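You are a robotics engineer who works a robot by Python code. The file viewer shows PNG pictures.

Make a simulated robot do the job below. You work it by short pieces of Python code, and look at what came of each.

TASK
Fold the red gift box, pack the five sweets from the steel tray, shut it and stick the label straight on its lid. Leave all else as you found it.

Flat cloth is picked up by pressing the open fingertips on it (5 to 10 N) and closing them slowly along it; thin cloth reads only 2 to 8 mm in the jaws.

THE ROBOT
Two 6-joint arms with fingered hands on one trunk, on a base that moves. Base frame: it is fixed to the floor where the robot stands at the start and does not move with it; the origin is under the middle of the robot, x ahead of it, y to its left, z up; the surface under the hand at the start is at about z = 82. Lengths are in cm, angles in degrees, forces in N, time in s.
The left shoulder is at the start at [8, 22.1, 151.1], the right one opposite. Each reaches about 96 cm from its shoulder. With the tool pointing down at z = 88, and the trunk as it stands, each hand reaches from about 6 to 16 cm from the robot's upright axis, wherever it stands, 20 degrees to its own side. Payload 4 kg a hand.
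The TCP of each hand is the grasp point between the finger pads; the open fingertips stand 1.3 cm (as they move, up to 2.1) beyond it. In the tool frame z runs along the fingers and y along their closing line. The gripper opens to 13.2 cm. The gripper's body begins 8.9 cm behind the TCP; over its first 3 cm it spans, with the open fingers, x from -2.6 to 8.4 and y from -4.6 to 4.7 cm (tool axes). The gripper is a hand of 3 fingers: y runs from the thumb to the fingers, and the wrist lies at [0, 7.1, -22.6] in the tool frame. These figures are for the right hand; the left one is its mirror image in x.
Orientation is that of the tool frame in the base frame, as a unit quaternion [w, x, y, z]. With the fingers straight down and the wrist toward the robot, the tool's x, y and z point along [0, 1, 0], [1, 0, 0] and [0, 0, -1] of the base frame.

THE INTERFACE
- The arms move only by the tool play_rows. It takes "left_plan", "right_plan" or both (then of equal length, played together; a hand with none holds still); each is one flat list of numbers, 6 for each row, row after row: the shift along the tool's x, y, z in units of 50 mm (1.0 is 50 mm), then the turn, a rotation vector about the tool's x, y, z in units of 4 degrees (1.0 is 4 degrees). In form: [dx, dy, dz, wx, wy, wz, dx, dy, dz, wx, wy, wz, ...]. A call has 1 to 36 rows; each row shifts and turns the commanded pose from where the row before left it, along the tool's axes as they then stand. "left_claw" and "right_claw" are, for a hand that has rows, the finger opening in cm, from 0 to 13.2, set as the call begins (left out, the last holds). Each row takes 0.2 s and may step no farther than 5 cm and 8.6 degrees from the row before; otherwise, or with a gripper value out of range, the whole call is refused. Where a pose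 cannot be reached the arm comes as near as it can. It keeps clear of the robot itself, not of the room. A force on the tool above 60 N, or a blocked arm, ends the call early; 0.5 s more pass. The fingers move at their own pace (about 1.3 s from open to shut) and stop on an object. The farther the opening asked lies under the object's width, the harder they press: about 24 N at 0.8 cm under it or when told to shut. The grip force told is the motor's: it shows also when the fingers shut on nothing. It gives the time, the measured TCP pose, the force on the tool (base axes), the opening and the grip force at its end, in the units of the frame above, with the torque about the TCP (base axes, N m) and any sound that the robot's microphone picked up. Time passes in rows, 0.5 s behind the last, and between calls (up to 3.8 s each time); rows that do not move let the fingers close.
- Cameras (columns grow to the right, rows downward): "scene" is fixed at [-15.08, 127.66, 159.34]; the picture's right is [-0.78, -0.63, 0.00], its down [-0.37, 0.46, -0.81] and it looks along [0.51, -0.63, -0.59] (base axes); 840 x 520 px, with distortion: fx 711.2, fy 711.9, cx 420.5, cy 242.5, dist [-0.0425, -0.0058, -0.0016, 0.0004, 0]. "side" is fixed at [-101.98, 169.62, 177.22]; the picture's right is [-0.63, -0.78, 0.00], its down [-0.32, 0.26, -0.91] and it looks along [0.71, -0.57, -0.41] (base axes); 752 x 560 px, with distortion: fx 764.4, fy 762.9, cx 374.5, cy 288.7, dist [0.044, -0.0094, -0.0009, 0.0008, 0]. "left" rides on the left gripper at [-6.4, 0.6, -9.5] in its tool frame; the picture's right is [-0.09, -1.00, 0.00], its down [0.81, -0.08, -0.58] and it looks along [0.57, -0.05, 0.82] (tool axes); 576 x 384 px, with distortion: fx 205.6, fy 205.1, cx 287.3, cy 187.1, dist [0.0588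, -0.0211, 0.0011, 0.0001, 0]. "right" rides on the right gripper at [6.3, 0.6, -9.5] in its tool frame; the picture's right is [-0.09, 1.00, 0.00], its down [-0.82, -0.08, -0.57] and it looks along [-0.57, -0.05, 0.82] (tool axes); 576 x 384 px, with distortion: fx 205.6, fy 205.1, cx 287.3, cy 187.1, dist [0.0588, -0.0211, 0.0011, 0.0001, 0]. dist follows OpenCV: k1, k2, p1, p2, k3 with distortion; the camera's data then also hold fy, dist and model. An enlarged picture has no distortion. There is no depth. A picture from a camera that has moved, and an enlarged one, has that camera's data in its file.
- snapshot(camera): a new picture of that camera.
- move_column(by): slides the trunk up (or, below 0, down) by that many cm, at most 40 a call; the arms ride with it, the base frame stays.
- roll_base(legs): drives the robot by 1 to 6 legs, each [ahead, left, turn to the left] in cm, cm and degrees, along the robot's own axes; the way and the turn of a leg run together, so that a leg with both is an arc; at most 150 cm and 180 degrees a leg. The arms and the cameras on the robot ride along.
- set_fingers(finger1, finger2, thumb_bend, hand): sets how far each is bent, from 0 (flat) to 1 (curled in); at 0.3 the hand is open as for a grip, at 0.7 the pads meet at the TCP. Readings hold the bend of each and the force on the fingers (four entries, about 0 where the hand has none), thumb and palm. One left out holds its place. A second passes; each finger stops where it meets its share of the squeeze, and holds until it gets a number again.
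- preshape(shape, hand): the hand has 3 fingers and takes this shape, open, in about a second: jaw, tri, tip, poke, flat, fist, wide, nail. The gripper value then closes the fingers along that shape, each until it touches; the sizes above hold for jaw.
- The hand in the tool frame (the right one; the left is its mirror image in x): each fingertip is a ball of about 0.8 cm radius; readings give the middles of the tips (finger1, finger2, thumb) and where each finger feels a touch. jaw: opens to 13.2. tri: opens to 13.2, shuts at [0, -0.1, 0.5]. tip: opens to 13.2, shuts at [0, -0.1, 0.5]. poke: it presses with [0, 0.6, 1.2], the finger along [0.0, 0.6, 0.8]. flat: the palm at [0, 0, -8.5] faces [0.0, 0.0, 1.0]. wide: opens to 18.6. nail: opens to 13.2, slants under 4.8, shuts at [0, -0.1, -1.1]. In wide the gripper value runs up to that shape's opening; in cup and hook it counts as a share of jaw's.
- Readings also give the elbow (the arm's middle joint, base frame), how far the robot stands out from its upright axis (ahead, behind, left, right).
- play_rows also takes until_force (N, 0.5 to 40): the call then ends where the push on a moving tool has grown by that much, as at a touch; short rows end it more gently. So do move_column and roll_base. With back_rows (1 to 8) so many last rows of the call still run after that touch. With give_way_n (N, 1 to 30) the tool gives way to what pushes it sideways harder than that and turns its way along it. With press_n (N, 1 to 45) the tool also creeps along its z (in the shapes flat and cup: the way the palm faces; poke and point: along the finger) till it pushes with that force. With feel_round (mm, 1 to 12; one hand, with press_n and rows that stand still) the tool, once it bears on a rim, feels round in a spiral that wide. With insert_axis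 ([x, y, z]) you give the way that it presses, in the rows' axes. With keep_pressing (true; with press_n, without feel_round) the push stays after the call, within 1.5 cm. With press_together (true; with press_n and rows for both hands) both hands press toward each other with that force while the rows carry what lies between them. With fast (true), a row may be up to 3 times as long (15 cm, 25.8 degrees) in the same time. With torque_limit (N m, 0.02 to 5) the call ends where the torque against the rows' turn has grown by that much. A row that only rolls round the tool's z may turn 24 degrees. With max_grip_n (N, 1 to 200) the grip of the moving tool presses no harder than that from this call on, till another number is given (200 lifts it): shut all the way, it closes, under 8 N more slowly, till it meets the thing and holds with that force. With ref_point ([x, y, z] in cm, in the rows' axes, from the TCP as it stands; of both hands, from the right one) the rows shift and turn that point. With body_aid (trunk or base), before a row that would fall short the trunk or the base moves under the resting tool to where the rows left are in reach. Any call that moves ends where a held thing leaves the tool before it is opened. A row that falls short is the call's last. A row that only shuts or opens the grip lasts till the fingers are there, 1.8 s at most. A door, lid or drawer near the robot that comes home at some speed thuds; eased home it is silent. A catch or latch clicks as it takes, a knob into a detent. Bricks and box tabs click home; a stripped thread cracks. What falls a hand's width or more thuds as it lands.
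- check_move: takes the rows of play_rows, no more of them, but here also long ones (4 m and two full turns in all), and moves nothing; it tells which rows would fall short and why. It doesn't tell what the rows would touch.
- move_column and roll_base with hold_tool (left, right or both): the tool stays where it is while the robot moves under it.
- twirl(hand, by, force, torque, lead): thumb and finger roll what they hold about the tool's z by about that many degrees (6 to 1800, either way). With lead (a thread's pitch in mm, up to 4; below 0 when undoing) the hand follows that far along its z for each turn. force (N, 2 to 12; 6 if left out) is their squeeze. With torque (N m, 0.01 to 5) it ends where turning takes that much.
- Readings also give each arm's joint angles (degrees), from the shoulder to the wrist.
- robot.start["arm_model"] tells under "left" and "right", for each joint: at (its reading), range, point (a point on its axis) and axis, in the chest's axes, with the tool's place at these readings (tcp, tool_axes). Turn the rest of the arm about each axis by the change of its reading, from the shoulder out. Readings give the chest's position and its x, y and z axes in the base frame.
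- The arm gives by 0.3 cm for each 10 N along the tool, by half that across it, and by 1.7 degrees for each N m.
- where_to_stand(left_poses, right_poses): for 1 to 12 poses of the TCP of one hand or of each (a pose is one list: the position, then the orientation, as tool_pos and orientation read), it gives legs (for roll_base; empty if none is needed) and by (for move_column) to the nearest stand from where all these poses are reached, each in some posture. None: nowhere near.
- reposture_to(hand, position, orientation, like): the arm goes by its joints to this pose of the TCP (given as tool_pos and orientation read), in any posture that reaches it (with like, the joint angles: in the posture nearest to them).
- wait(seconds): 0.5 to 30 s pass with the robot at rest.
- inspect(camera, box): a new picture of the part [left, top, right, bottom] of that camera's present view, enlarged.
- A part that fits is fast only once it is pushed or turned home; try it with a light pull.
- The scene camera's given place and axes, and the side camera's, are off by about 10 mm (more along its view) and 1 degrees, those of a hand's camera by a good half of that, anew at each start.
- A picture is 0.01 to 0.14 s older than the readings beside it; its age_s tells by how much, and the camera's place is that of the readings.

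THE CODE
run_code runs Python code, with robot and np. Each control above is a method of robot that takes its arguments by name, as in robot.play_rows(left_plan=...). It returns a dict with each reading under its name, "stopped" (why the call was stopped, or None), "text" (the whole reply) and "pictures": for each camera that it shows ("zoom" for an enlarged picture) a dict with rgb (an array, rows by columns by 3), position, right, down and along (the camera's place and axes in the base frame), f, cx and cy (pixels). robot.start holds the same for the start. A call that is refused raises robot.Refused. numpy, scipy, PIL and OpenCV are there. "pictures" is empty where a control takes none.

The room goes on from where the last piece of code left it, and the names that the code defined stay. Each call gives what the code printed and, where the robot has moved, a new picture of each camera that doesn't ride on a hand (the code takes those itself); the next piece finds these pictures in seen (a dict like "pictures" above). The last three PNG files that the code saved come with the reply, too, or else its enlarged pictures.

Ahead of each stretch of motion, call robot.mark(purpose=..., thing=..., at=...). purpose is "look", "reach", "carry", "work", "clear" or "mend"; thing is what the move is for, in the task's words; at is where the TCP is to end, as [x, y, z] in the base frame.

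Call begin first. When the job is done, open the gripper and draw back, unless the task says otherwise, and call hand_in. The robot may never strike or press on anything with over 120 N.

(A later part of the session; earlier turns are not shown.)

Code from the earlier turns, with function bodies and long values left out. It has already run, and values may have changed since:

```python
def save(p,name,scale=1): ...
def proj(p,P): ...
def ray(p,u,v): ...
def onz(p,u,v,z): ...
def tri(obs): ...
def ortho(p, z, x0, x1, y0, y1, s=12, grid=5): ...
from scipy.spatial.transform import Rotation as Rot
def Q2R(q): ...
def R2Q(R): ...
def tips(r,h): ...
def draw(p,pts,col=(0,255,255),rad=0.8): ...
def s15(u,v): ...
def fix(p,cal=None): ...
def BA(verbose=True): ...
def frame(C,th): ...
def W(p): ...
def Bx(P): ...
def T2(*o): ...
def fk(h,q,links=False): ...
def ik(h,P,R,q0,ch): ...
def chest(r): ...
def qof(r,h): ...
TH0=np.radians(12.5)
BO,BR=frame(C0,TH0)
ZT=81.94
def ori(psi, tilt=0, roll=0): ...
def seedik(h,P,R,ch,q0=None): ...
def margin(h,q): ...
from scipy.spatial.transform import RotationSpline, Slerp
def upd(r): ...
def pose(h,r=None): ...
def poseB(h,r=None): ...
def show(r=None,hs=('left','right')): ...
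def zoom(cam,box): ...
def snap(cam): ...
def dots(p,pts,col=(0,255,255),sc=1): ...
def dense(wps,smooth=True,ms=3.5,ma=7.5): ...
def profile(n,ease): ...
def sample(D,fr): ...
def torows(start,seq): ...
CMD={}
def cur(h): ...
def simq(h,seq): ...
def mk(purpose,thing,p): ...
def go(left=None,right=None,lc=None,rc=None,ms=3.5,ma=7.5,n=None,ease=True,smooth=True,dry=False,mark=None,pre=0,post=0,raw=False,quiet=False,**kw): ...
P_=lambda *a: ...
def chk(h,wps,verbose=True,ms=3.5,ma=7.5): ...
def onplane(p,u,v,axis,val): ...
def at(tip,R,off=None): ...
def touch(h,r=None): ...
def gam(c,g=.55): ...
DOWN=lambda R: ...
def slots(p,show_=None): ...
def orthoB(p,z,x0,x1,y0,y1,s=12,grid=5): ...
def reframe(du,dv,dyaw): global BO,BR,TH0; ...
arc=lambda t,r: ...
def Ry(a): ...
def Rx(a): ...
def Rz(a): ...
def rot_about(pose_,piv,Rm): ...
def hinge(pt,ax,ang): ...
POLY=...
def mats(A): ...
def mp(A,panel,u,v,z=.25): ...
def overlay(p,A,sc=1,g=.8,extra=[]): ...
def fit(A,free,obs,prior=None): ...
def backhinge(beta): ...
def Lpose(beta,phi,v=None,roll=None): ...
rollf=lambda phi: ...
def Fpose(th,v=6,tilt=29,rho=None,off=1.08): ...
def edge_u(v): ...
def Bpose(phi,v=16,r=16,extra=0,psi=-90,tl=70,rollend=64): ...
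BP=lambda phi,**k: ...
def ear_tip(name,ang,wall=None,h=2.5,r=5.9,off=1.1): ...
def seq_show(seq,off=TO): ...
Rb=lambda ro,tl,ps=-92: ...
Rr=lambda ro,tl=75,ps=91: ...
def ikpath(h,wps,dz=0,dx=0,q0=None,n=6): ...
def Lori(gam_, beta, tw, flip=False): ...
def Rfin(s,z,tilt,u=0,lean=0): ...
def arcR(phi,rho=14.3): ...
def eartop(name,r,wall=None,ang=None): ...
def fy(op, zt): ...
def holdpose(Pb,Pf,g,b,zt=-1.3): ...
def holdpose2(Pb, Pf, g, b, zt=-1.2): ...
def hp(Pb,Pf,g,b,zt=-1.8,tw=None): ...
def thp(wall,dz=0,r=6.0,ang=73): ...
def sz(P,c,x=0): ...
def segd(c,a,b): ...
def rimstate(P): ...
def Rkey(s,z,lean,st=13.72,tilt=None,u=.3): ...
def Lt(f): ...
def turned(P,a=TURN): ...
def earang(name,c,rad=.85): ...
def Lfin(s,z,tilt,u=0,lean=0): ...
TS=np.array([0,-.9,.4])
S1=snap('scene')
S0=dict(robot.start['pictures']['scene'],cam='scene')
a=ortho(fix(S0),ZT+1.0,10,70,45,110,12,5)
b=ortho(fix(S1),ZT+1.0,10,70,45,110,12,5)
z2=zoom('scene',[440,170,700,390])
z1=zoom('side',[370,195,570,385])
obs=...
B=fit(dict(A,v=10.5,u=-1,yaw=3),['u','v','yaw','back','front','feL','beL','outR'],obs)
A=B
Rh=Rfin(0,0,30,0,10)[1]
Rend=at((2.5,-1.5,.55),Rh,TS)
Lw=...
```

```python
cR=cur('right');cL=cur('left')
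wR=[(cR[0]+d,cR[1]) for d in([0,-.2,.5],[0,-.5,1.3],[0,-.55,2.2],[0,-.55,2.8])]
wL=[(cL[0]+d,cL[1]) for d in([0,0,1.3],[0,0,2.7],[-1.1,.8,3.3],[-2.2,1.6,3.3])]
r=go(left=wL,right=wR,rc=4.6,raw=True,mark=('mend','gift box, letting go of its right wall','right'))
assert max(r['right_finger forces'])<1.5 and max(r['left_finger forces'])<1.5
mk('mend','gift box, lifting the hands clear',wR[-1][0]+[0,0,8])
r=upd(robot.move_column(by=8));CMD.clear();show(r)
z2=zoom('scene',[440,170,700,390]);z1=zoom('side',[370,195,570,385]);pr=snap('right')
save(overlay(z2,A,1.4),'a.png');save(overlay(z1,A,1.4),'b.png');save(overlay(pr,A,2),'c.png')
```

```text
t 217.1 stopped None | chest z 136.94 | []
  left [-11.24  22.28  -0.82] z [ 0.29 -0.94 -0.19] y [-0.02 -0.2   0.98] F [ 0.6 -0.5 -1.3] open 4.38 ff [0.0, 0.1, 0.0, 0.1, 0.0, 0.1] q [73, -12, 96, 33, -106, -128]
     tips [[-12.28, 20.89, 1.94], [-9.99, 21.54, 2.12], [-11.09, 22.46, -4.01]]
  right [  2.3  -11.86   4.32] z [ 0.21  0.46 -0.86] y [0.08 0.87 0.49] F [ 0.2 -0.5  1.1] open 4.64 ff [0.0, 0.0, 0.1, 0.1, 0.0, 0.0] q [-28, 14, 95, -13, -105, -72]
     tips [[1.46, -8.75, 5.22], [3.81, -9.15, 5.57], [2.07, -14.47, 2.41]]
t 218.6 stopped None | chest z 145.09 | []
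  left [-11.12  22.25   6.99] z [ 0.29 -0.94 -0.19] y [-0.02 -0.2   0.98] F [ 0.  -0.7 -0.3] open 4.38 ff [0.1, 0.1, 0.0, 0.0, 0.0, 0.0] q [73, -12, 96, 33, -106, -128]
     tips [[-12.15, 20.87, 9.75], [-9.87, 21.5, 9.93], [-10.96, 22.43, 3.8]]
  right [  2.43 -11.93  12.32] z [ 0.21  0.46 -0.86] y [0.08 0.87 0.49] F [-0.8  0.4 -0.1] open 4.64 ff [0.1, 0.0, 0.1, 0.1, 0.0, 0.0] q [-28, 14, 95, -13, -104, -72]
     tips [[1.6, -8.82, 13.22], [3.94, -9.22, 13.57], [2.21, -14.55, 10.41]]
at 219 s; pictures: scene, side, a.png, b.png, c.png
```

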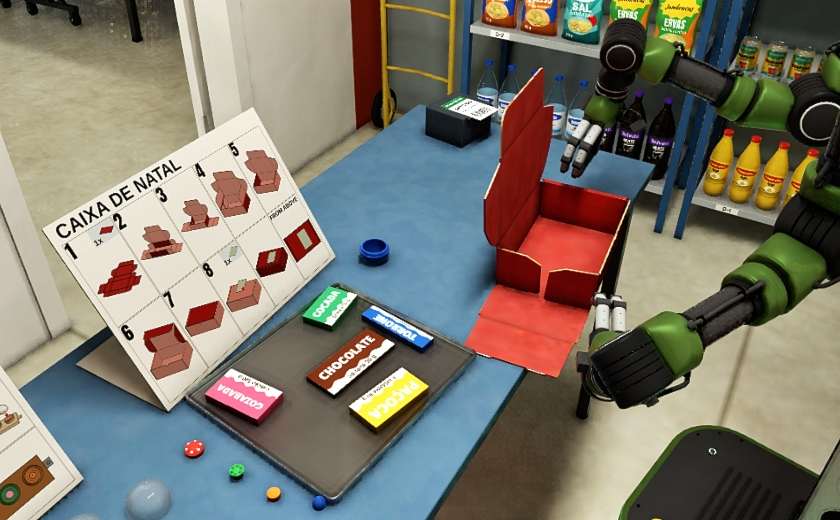

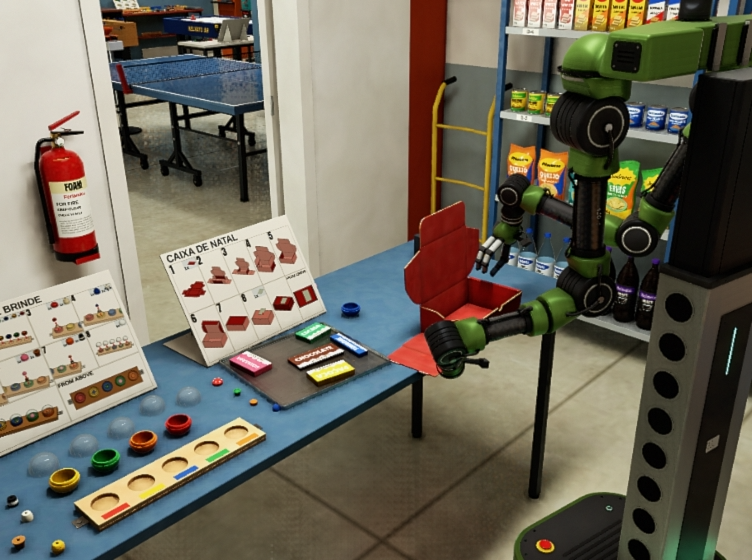

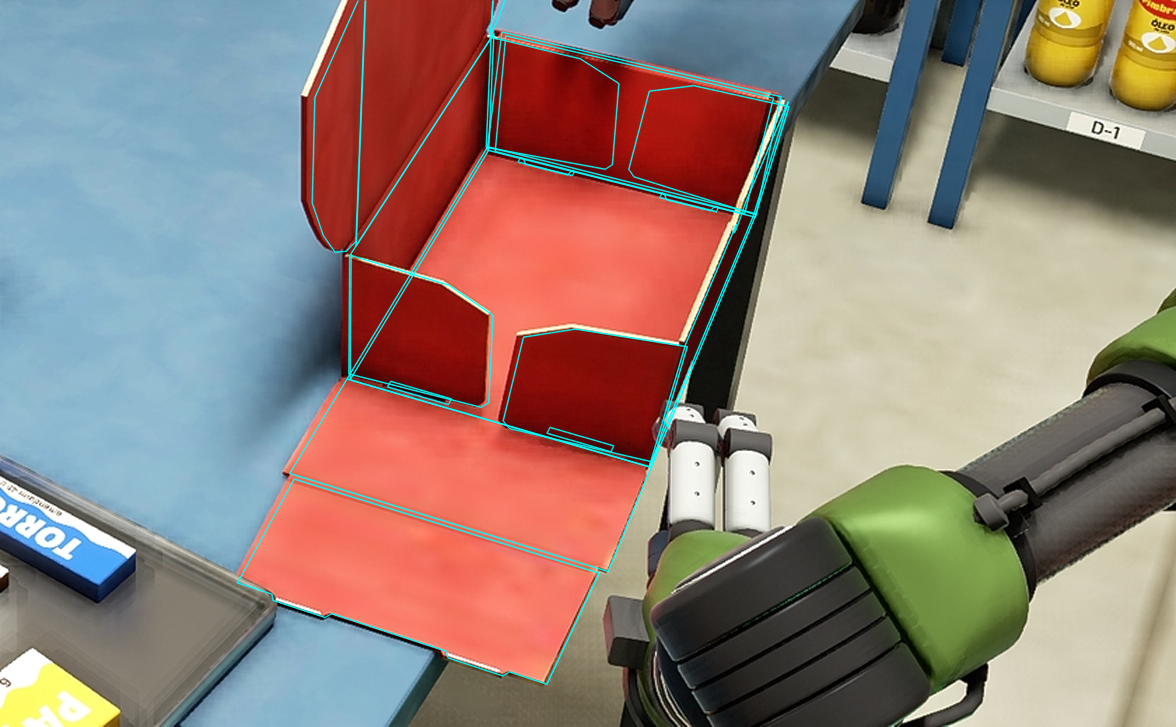

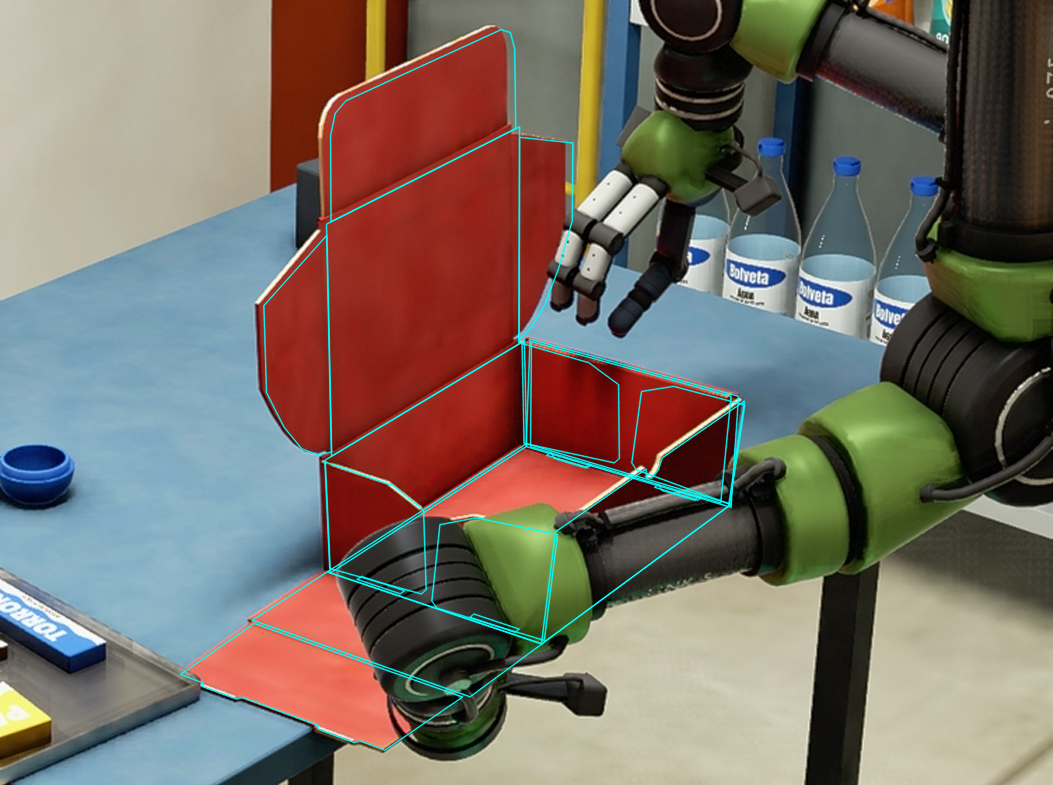

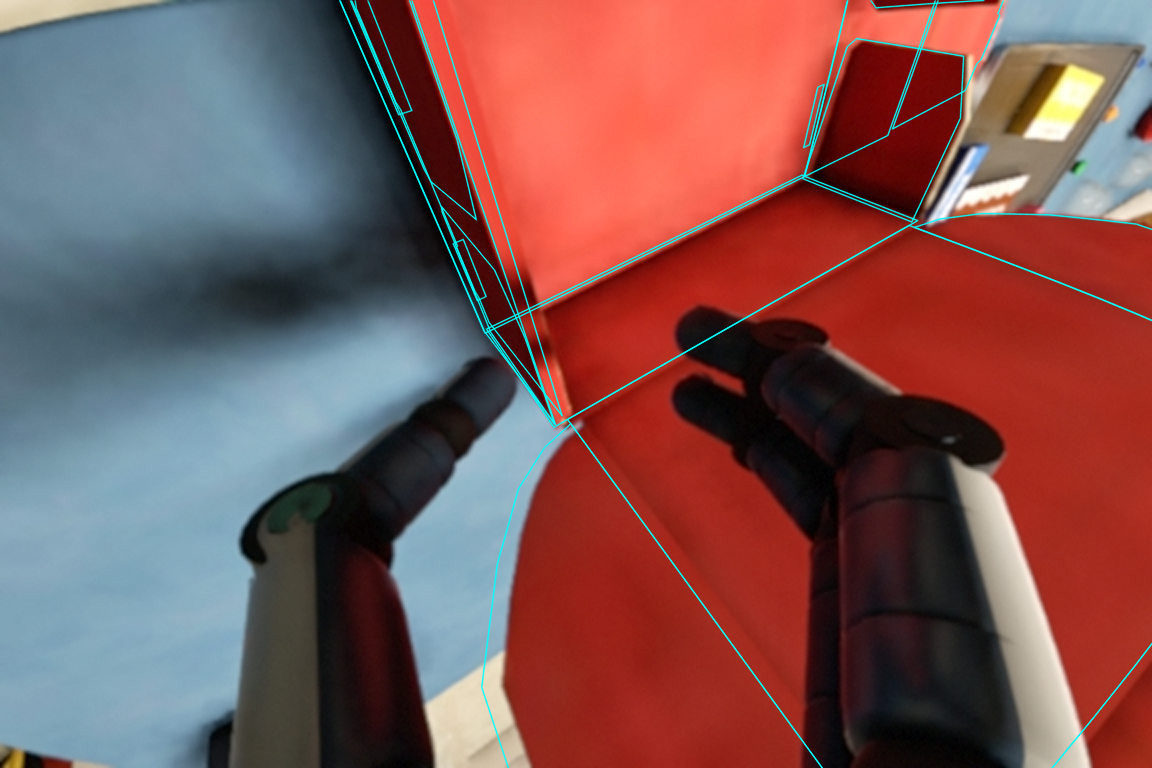

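```python
def hand_sph(h,op,opT=None):
    S=[];sg=1 if h=='right' else -1
    def chain(op):
        yt=.85+op/2 if op<9.5 else np.interp(op,[9.5,13.2],[5.6,7.45])
        yd=np.interp(op,[0,4.4,9.5,13.2],[2.6,4.15,5.63,6.9]);zd=np.interp(op,[0,4.4,9.5],[-1.25,-1.55,-2.02])
        yk=np.interp(op,[0,4.4,9.5,13.2],[4.3,5.3,6.4,7.2]);zk=np.interp(op,[0,4.4,9.5,13.2],[-4.3,-4.55,-4.95,-5.2])
        P=np.array([(yt,.42,.88),(yd,zd,1.0),(yk,zk,1.25),(3.2,-9.3,1.15)])
        return [(nm,P[i]*(1-t)+P[i+1]*t) for i,(nm,ts) in enumerate([('tip',(0,.5)),('mid',(0,.5)),('prox',(0,.25,.5,.75,1))]) for t in ts]
    for nm,(y,z,r_) in chain(op):
        for x in(-1.2,1.2):S.append(('f'+nm,x,y,z,r_))
    for nm,(y,z,r_) in chain(op if opT is None else opT): S.append(('t'+nm,0,-y,z,r_))
    S+=[('body',0,0,-13.3,4.5),('neck',0,3,-18,4.3),('wrist',0,7.1,-22.6,6)]+[('cam',sg*x,.6,-10.4,1.5) for x in(5,7)]
    return [s[0] for s in S],np.array([s[1:4] for s in S],float),np.array([s[4] for s in S])
from matplotlib.path import Path as _P
```

```text
Traceback (most recent call last):
  File "code112", line 14, in <module>
    from matplotlib.path import Path as _P
ModuleNotFoundError: No module named 'matplotlib'
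at 219 s; pictures: none, as the robot has not moved
```

```python
def poly_d(Q,poly):
    P=np.array(poly,float);a=P;b=np.roll(P,-1,0);q=Q[:,None,:2]
    t=np.clip(((q-a)*(b-a)).sum(-1)/((b-a)**2).sum(-1),0,1);d=np.linalg.norm(q-a-t[...,None]*(b-a),axis=-1).min(1)
    cr=((a[:,1]>q[...,1])!=(b[:,1]>q[...,1]))&(q[...,0]<(b[:,0]-a[:,0])*(q[...,1]-a[:,1])/(b[:,1]-a[:,1]+1e-12)+a[:,0])
    d=np.where(cr.sum(1)%2==1,0,d);return np.hypot(d,Q[:,2]-.125)-.125
def clear(h,seq,op,A_=None,skip=(),sub=3,top=5,start=None):
    A_=A_ or A;M={k:np.linalg.inv(m) for k,m in mats(A_).items()};best={}
    prev=start or cur(h);ops=op if isinstance(op,(list,tuple)) else [op]
    for i,(p,R) in enumerate(seq):
        sl=Slerp([0,1],Rot.from_matrix([prev[1],R]))
        for t in np.arange(1,sub+1)/sub:
          for o in ops:
            nm,C,rr=hand_sph(h,o);X=prev[0]*(1-t)+p*t+C@sl(t).as_matrix().T
            D={k:poly_d(X@M[k][:3,:3].T+M[k][:3,3],POLY[k])-rr for k in POLY if k[0]!='s' and k not in skip}
            eu=np.array([edge_u(v) for v in X[:,1]]);D['table']=np.hypot(np.maximum(eu-X[:,0],0),np.maximum(X[:,2],0)+np.maximum(-3-X[:,2],0))-rr
            for k,d in D.items():
                j=d.argmin()
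                if k not in best or d[j]<best[k][0]:best[k]=(round(float(d[j]),2),nm[j],i+1)
        prev=(p,R)
    print(h,len(seq),'rows:',sorted(best.items(),key=lambda kv:kv[1][0])[:top])
def plan(h,wps,ms=3.5,ma=7.5,n=None):
    D=dense([cur(h)]+list(wps),True,ms,ma);need=D[2][-1]
    if n is None:
        n=max(1,int(np.ceil(need-1e-6)))
        while profile(n,True)[1]<need-1e-6:n+=1
    return sample(D,profile(n,True)[0])
reframe(.15,0,0)
Rend=at((2.3,-1.5,.6),Rh,TS)
wR=[(P_(2.3,-6,12.6),Rh),(P_(2.3,-2.2,9.8),Rh),(Rend[0]+[0,0,3.5],Rh),(Rend[0]+[0,0,.9],Rh)]
sR=plan('right',wR,ms=3);clear('right',sR,[0,2.0]);clear('right',sR[:2],4.6)
Lpre=Lfin(28.6,-2.4,78,-10.8,16)
wL=[(Lpre[0]+[0,-2,9],Lpre[1]),Lpre];sL=plan('left',wL,n=len(sR));clear('left',sL,4.4)
```

```text
right 8 rows: [('base', (-0.12, 'ttip', 8)), ('table', (0.13, 'ttip', 8)), ('front', (1.55, 'cam', 8)), ('outR', (1.72, 'ttip', 1)), ('inR', (1.74, 'ttip', 1))]
right 2 rows: [('inR', (1.16, 'ttip', 2)), ('outR', (1.2, 'ttip', 2)), ('beR', (1.92, 'ttip', 2)), ('feR', (3.87, 'ttip', 1)), ('lid', (4.24, 'ftip', 1))]
left 8 rows: [('inL', (1.09, 'ftip', 6)), ('outL', (4.08, 'ttip', 1)), ('table', (6.16, 'ftip', 6)), ('front', (8.77, 'ftip', 1)), ('feL', (8.81, 'ftip', 1))]
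at 219 s; pictures: none, as the robot has not moved
```

```python
wR=[(P_(2.3,-6,12.6),Rh),(P_(2.3,-2.2,9.8),Rh),(Rend[0]+[0,0,3.5],Rh),(Rend[0]+[0,0,.2],Rh)]
r=go(left=wL,right=wR,rc=0,lc=4.4,ms=2.8,mark=('reach','floor and left side wall of the gift box','right'))
print(touch('right'))
z2=zoom('scene',[440,170,700,390]);pl=snap('left');pr=snap('right')
save(overlay(z2,A,1.4),'a.png');save(overlay(pl,A,2),'b.png');save(overlay(pr,A,2),'c.png')
```

```text
t 221.0 stopped None | chest z 145.1 | []
  left [-10.98  29.66  -5.22] z [ 0.28 -0.94 -0.2 ] y [ 0.   -0.2   0.98] F [-0.2 -0.4 -0.1] open 4.38 ff [0.1, 0.0, 0.0, 0.1, 0.0, 0.0] q [78, 8, 53, 28, -89, -145]
     tips [[-11.96, 28.28, -2.44], [-9.67, 28.89, -2.31], [-10.9, 29.84, -8.41]]
  right [ 2.33 -1.13  1.75] z [ 0.17  0.49 -0.85] y [-0.    0.87  0.5 ] F [ 0.3 -1.6  3.4] open 0.0 ff [0.0, 0.0, 0.1, 0.0, 6.6, 0.0] q [-39, 18, 71, -12, -86, -61]
     tips [[1.22, -0.43, 1.37], [3.57, -0.61, 1.62], [2.38, -1.39, 1.33]]
[None, None, ([2.2, -0.8, 0.81], [-0.18, 0.59, -0.53])]
at 221 s; pictures: scene, side, a.png, b.png, c.png
```

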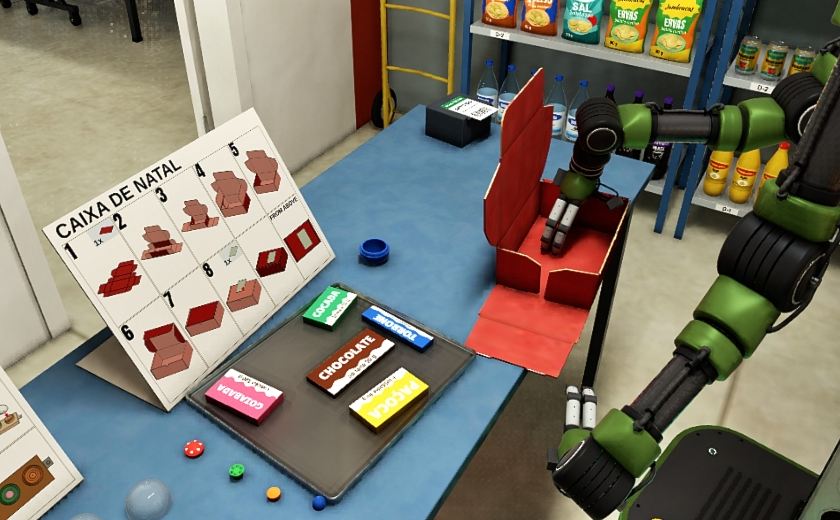

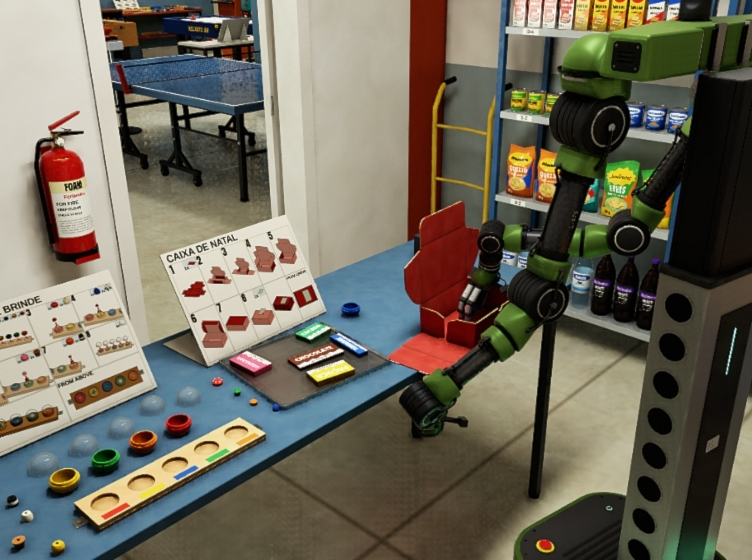

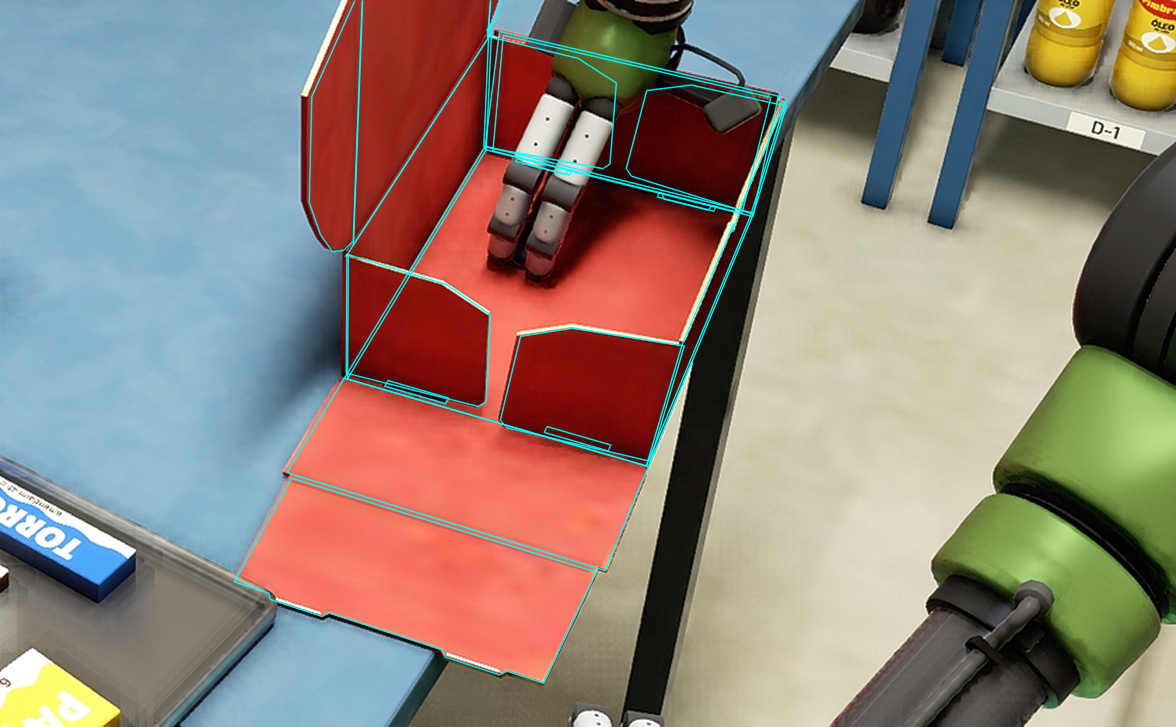

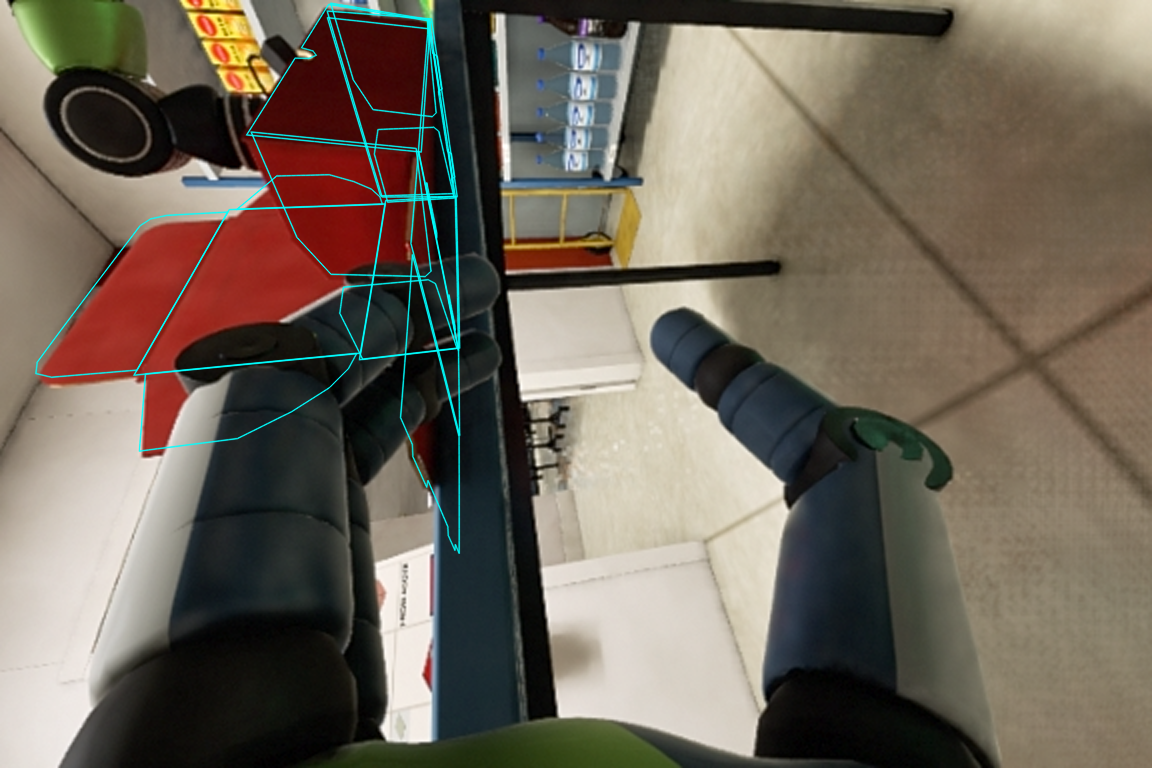

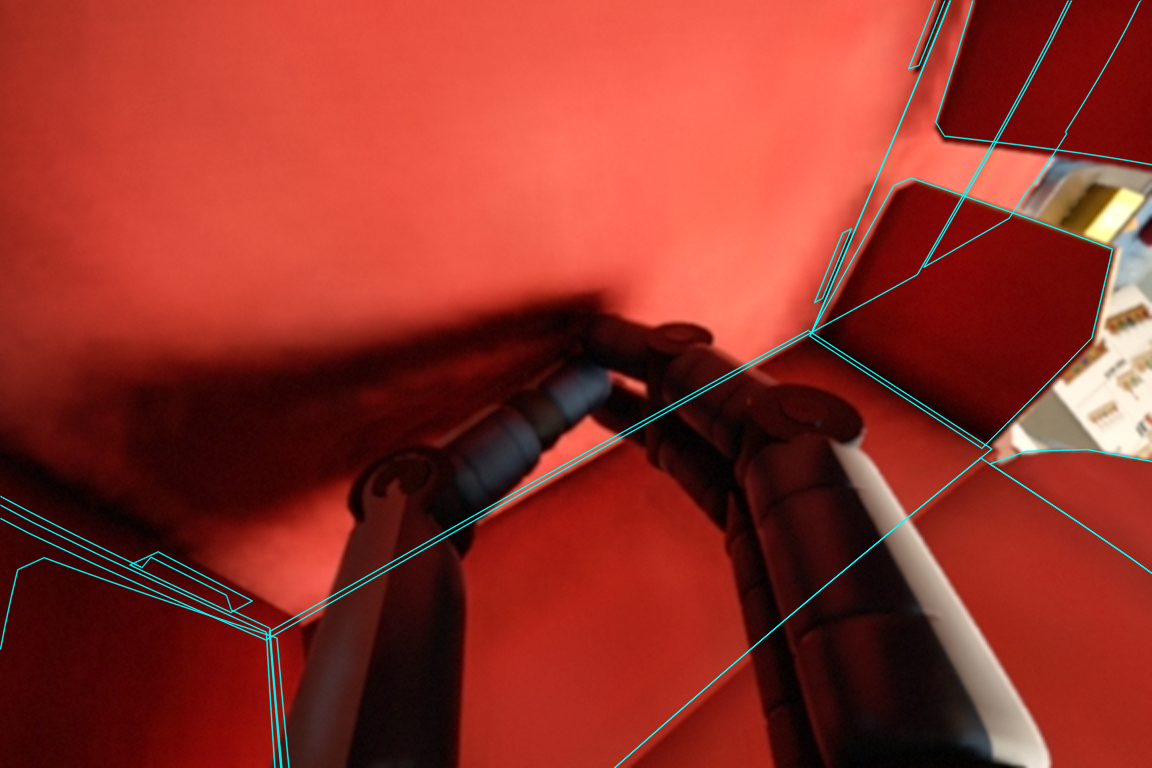

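```python
za=zoom('side',[370,345,430,390]);save(za,'a.png',1.4)
zb=zoom('scene',[450,330,510,380]);save(zb,'b.png',1.2)
zc=zoom('left',[150,170,290,330]);save(gam(zc,.7),'c.png',1.8)
```

```text
at 221 s; pictures: a.png, b.png, c.png
```

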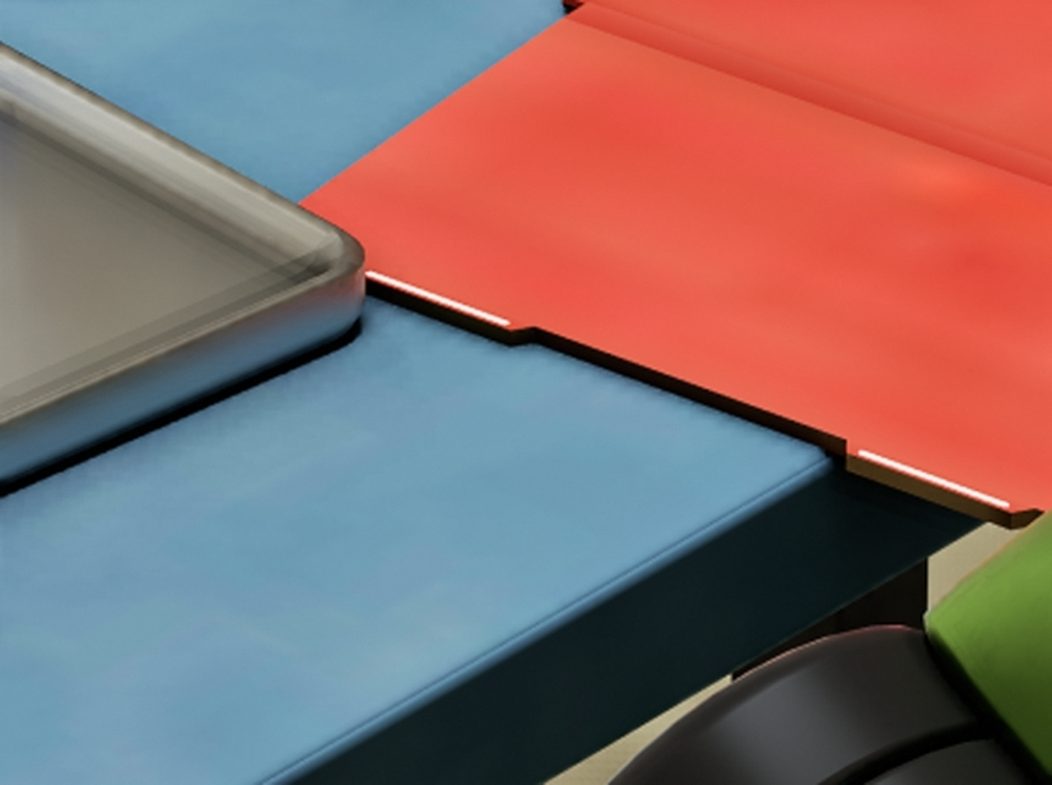

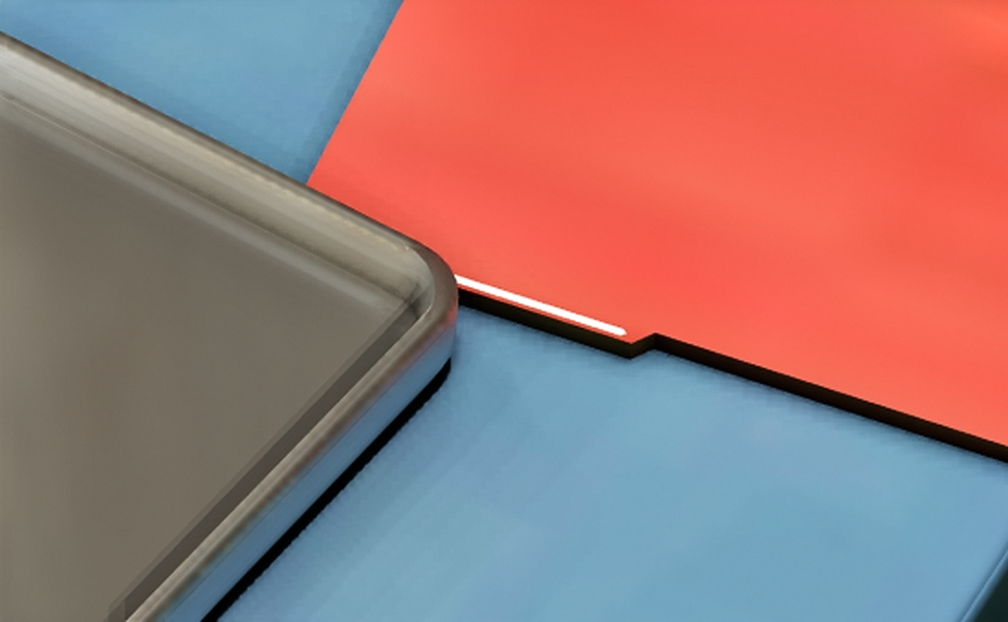

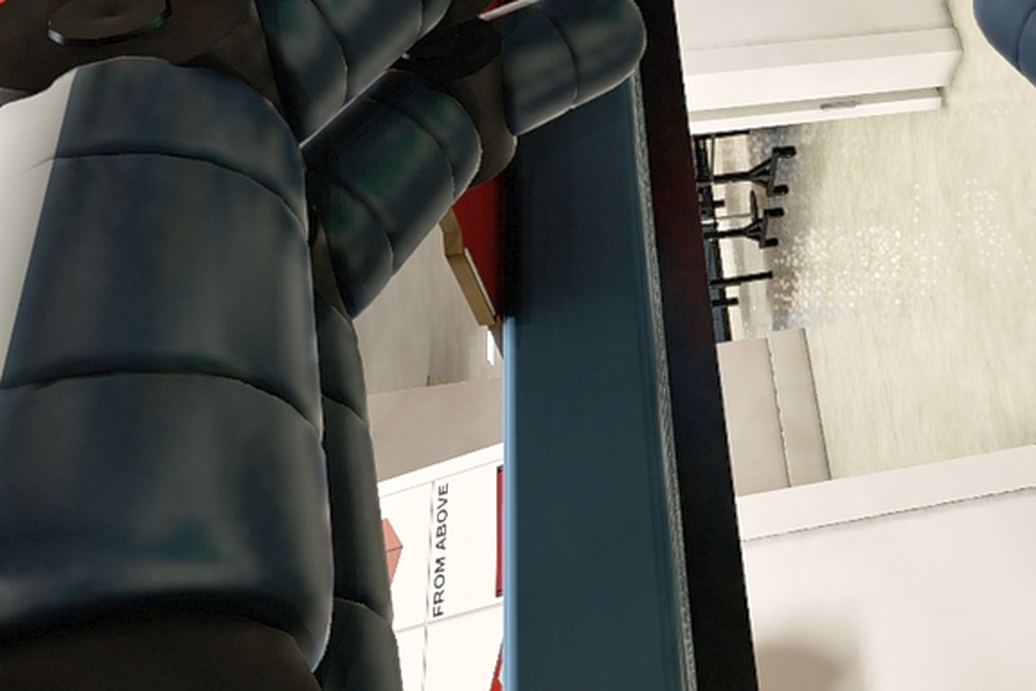

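```python
cR=cur('right')
r=go(left=[Lfin(28.6,-2.4,78,-7,16)],right=[(cR[0]-[0,0,.8],cR[1])],ms=2,mark=('reach','left side wall of the gift box','left'))
assert max(r['left_finger forces'])<1 and r['right_force'][2]>7
def LA(phi,u): s,z=arcR(phi);return Lfin(s,z,np.interp(phi,[0,80],[78,81]),u,np.interp(phi,[20,80],[16,8]))
w1=[Lfin(27.4,-1.9,78,-7,16),Lfin(26.9,-.6,78,-7,16),LA(5,-7),LA(13,-7),LA(20,-7)]
w2=[LA(27,-6.8),LA(34,-6.5),LA(40,-5.8),LA(46,-4.8)]
clear('left',w1+w2,4.4,skip=('inL','outL'),top=3)
r=go(left=w1,raw=True,mark=('work','left side wall of the gift box'))
assert max(r['left_finger forces'])<3.5
r=go(left=w2,raw=True,until_force=4,mark=('work','left side wall of the gift box'))
show(r,['right'])
B=dict(A,outL=50)
z2=zoom('scene',[440,170,700,390]);pr=snap('right')
save(overlay(z2,B,1.4),'a.png');save(overlay(pr,B,2),'c.png')
```

```text
t 222.7 stopped None | chest z 145.02 | []
  left [-7.07 29.69 -5.21] z [ 0.28 -0.94 -0.2 ] y [ 0.   -0.2   0.98] F [ 0.1 -0.6  0.3] open 4.38 ff [0.0, 0.1, 0.0, 0.1, 0.1, 0.0] q [73, 12, 48, 30, -85, -141]
     tips [[-8.06, 28.31, -2.43], [-5.76, 28.93, -2.3], [-6.99, 29.87, -8.4]]
  right [ 2.35 -0.87  1.64] z [ 0.17  0.5  -0.85] y [-0.    0.86  0.51] F [-2.8 -2.5 19.8] open 0.0 ff [20.4, 0.0, 0.0, 0.1, 0.0, 0.1] q [-39, 19, 70, -12, -86, -62]
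     tips [[1.18, -0.25, 1.27], [3.64, -0.58, 1.46], [2.44, -1.03, 1.33]]
left 9 rows: [('table', (2.22, 'ftip', 2)), ('feL', (8.63, 'ftip', 9)), ('front', (9.51, 'ftip', 9))]
t 224.2 stopped None | chest z 145.02 | []
  left [-7.12 26.89  2.24] z [ 0.28 -0.94 -0.19] y [ 0.   -0.2   0.98] F [-0.2 -0.3 -1.3] open 4.29 ff [0.1, 1.1, 0.1, 0.0, 0.1, 0.0] q [71, 0, 75, 32, -99, -131]
     tips [[-8.1, 25.51, 5.02], [-5.83, 26.12, 5.0], [-7.03, 27.06, -0.95]]
t 227.7 stopped None | chest z 145.02 | []
  left [-4.83 23.49  7.78] z [ 0.22 -0.96 -0.18] y [ 0.   -0.18  0.98] F [-0.6  0.6 -0.8] open 4.37 ff [1.0, 0.0, 0.0, 0.0, 0.0, 0.0] q [64, -2, 87, 34, -106, -122]
     tips [[-5.86, 22.23, 10.61], [-3.61, 22.79, 10.72], [-4.78, 23.58, 4.59]]
t 227.7 stopped None | chest z 145.02 | []
  right [ 2.35 -0.87  1.64] z [ 0.17  0.5  -0.85] y [-0.    0.86  0.51] F [-0.8 -2.8 19.4] open 0.0 ff [19.7, 0.1, 0.1, 0.0, 0.1, 0.0] q [-39, 19, 70, -12, -86, -62]
     tips [[1.18, -0.25, 1.27], [3.64, -0.58, 1.46], [2.44, -1.03, 1.33]]
at 228 s; pictures: scene, side, a.png, c.png
```

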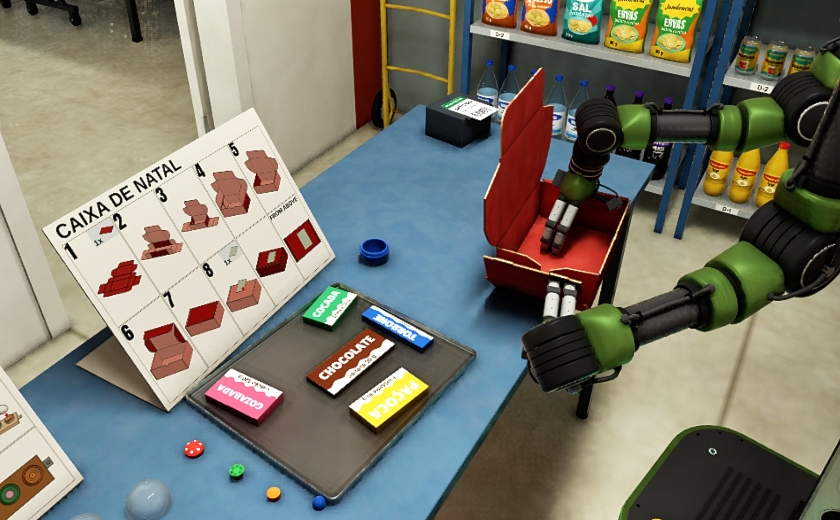

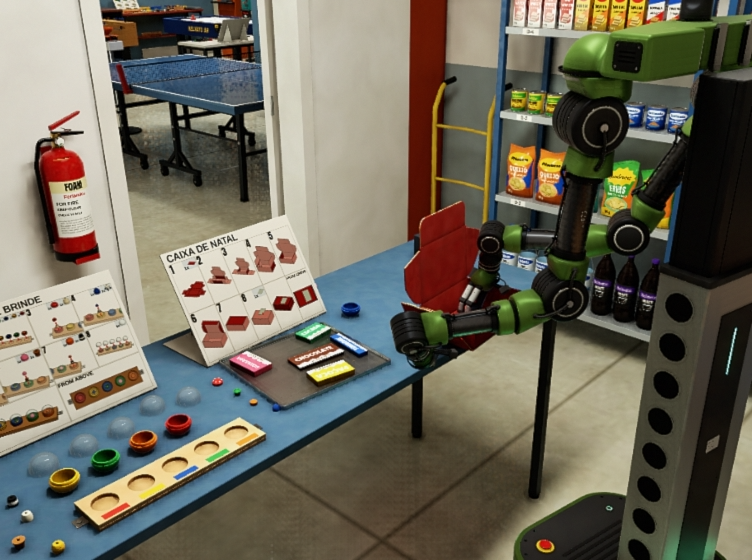

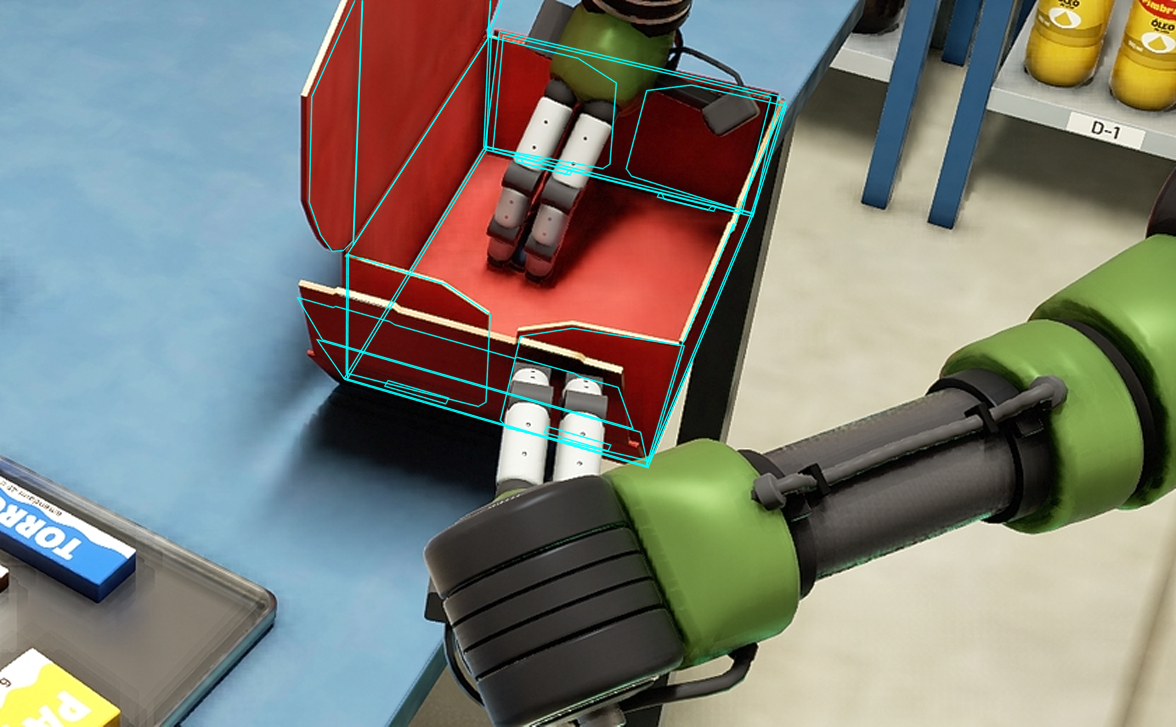

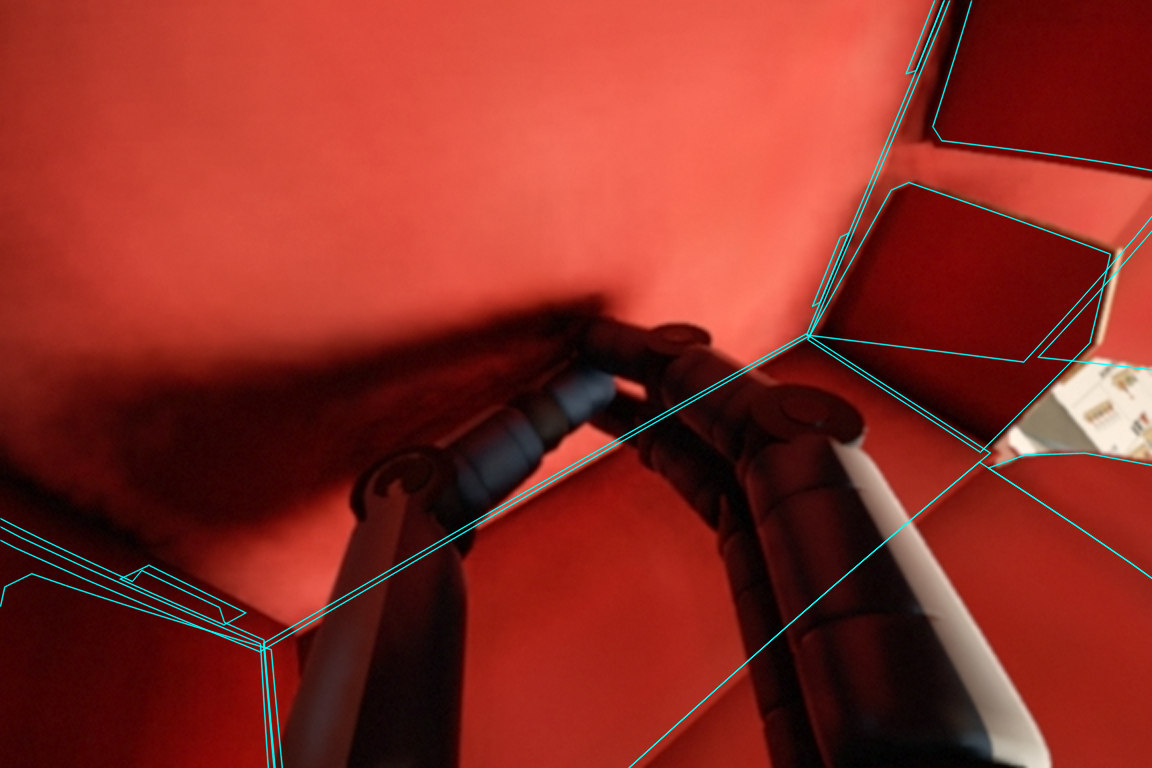

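```python
def Lkey(s,z,lean,tilt,u=0): return Lfin(s,z,tilt,u,lean)
wA=[LA(53,-3.6),LA(61,-2.3),LA(69,-1.2),LA(76,-.4),LA(81,0),LA(84,0)]
wB=[Lkey(13,14.3,8,77),Lkey(11.9,14.25,8,70),Lkey(10.8,13.8,8,62),Lkey(10.1,13.3,8,54),Lkey(9.45,12.7,8,46.5),Lkey(8.95,11.9,8,39),Lkey(8.55,11,8,32),Lkey(8.25,10.1,8,26),Lkey(8.05,9.4,8,22)]
wC=[Lkey(7.9,8.3,8,18),Lkey(7.8,7.1,8,14),Lkey(7.75,5.9,8,11),Lkey(7.72,4.9,8,9),Lkey(7.7,4.0,8,8)]
Pfin=(P_(0,12.1,2.4),Lfin(0,0,2,0,8)[1])
def handgap(sl,opl,pr_,opr):
    nr,Cr,rr=hand_sph('right',opr);Xr=pr_[0]+Cr@pr_[1].T;nl,Cl,rl=hand_sph('left',opl);out=[]
    for p,R in sl:
        d=np.linalg.norm((p+Cl@R.T)[:,None]-Xr[None],axis=2)-rl[:,None]-rr[None];i,j=np.unravel_index(d.argmin(),d.shape);out.append((round(float(d.min()),1),nl[i],nr[j]))
    return out
print(handgap(wB[-3:]+wC+[Pfin],4.4,poseB('right'),0))
for th in range(40,150,15):
    clear('right',[poseB('right')],0,dict(A,outL=90,inL=th),skip=[k for k in POLY if k!='inL'],top=2,start=poseB('right'))
go(left=wA+wB+wC+[Pfin],raw=True,dry=True);
```

```text
[(6.5, 'ftip', 'fprox'), (5.9, 'ftip', 'fprox'), (5.5, 'ftip', 'fprox'), (5.1, 'ftip', 'fprox'), (4.6, 'fmid', 'fprox'), (3.0, 'wrist', 'wrist'), (1.9, 'wrist', 'wrist'), (1.3, 'wrist', 'wrist'), (-0.0, 'wrist', 'wrist')]
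right 1 rows: [('table', (-0.03, 'ttip', 1)), ('inL', (8.46, 'fprox', 1))]
right 1 rows: [('table', (-0.03, 'ttip', 1)), ('inL', (6.34, 'fprox', 1))]
right 1 rows: [('table', (-0.03, 'ttip', 1)), ('inL', (4.18, 'fprox', 1))]
right 1 rows: [('table', (-0.03, 'ttip', 1)), ('inL', (2.42, 'fprox', 1))]
right 1 rows: [('table', (-0.03, 'ttip', 1)), ('inL', (2.01, 'fprox', 1))]
right 1 rows: [('table', (-0.03, 'ttip', 1)), ('inL', (2.75, 'fmid', 1))]
right 1 rows: [('table', (-0.03, 'ttip', 1)), ('inL', (3.98, 'fmid', 1))]
right 1 rows: [('table', (-0.03, 'ttip', 1)), ('inL', (5.72, 'fmid', 1))]
left 21 rows qmin [  -2.   -8.   87.  -39. -106. -119.    0.] qmax [  60.   -1.  116.   39. -100.  -73.    0.] maxstep 8.0
every row is in reach
left fingertips at the last pose, as now bent (base frame): [[25.4, 37.5, 83.9], [27.7, 38.0, 84.3], [25.2, 43.7, 84.0]]
at 228 s; pictures: scene, side
```

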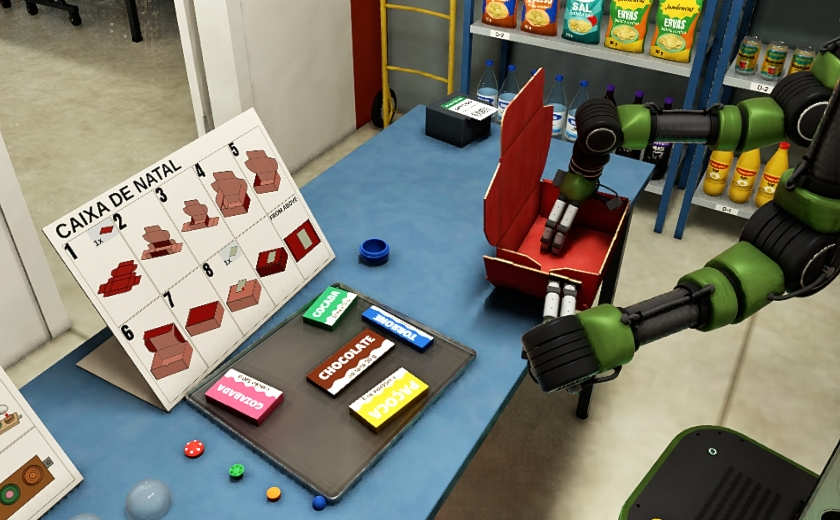

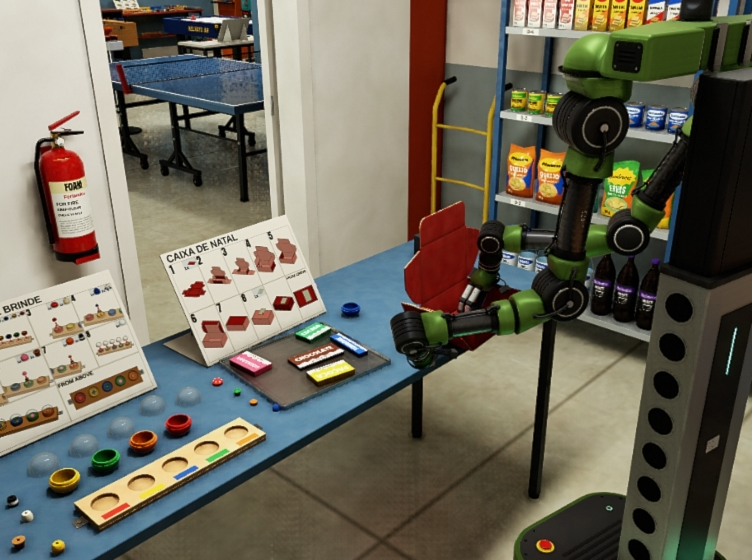

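```python
r=go(left=wA+wB,raw=True,mark=('work','left side wall of the gift box'))
print(touch('left'));show(r,['right'])
B=dict(A,outL=90,inL=95,feL=90,beL=90)
z2=zoom('scene',[440,170,700,390]);pr=snap('right');pl=snap('left')
save(overlay(z2,B,1.4),'a.png');save(gam(pl,.7),'b.png',2);save(gam(pr,.7),'c.png',2)
```

```text
t 231.3 stopped None | chest z 144.97 | []
  left [-0.03 11.02  9.05] z [ 0.14 -0.37 -0.92] y [ 0.   -0.93  0.38] F [ 0.6 -0.1  3.2] open 4.42 ff [2.3, 0.0, 0.0, 0.1, 0.6, 0.0] q [9, -9, 117, -20, -103, -83]
     tips [[-1.11, 8.0, 9.58], [1.17, 8.13, 9.95], [-0.01, 13.77, 7.41]]
[([-1.39, 7.61, 8.6], [-0.28, -0.39, -0.99]), None, ([0.05, 12.87, 7.52], [0.06, -0.89, 0.11])]
t 231.3 stopped None | chest z 144.97 | []
  right [ 2.36 -0.88  1.64] z [ 0.17  0.5  -0.85] y [-0.    0.86  0.51] F [-1.2 -1.6 18.6] open 0.0 ff [19.8, 0.0, 0.0, 0.1, 0.0, 0.1] q [-39, 19, 70, -12, -86, -61]
     tips [[1.19, -0.26, 1.27], [3.65, -0.59, 1.46], [2.45, -1.04, 1.33]]
at 231 s; pictures: scene, side, a.png, b.png, c.png
```

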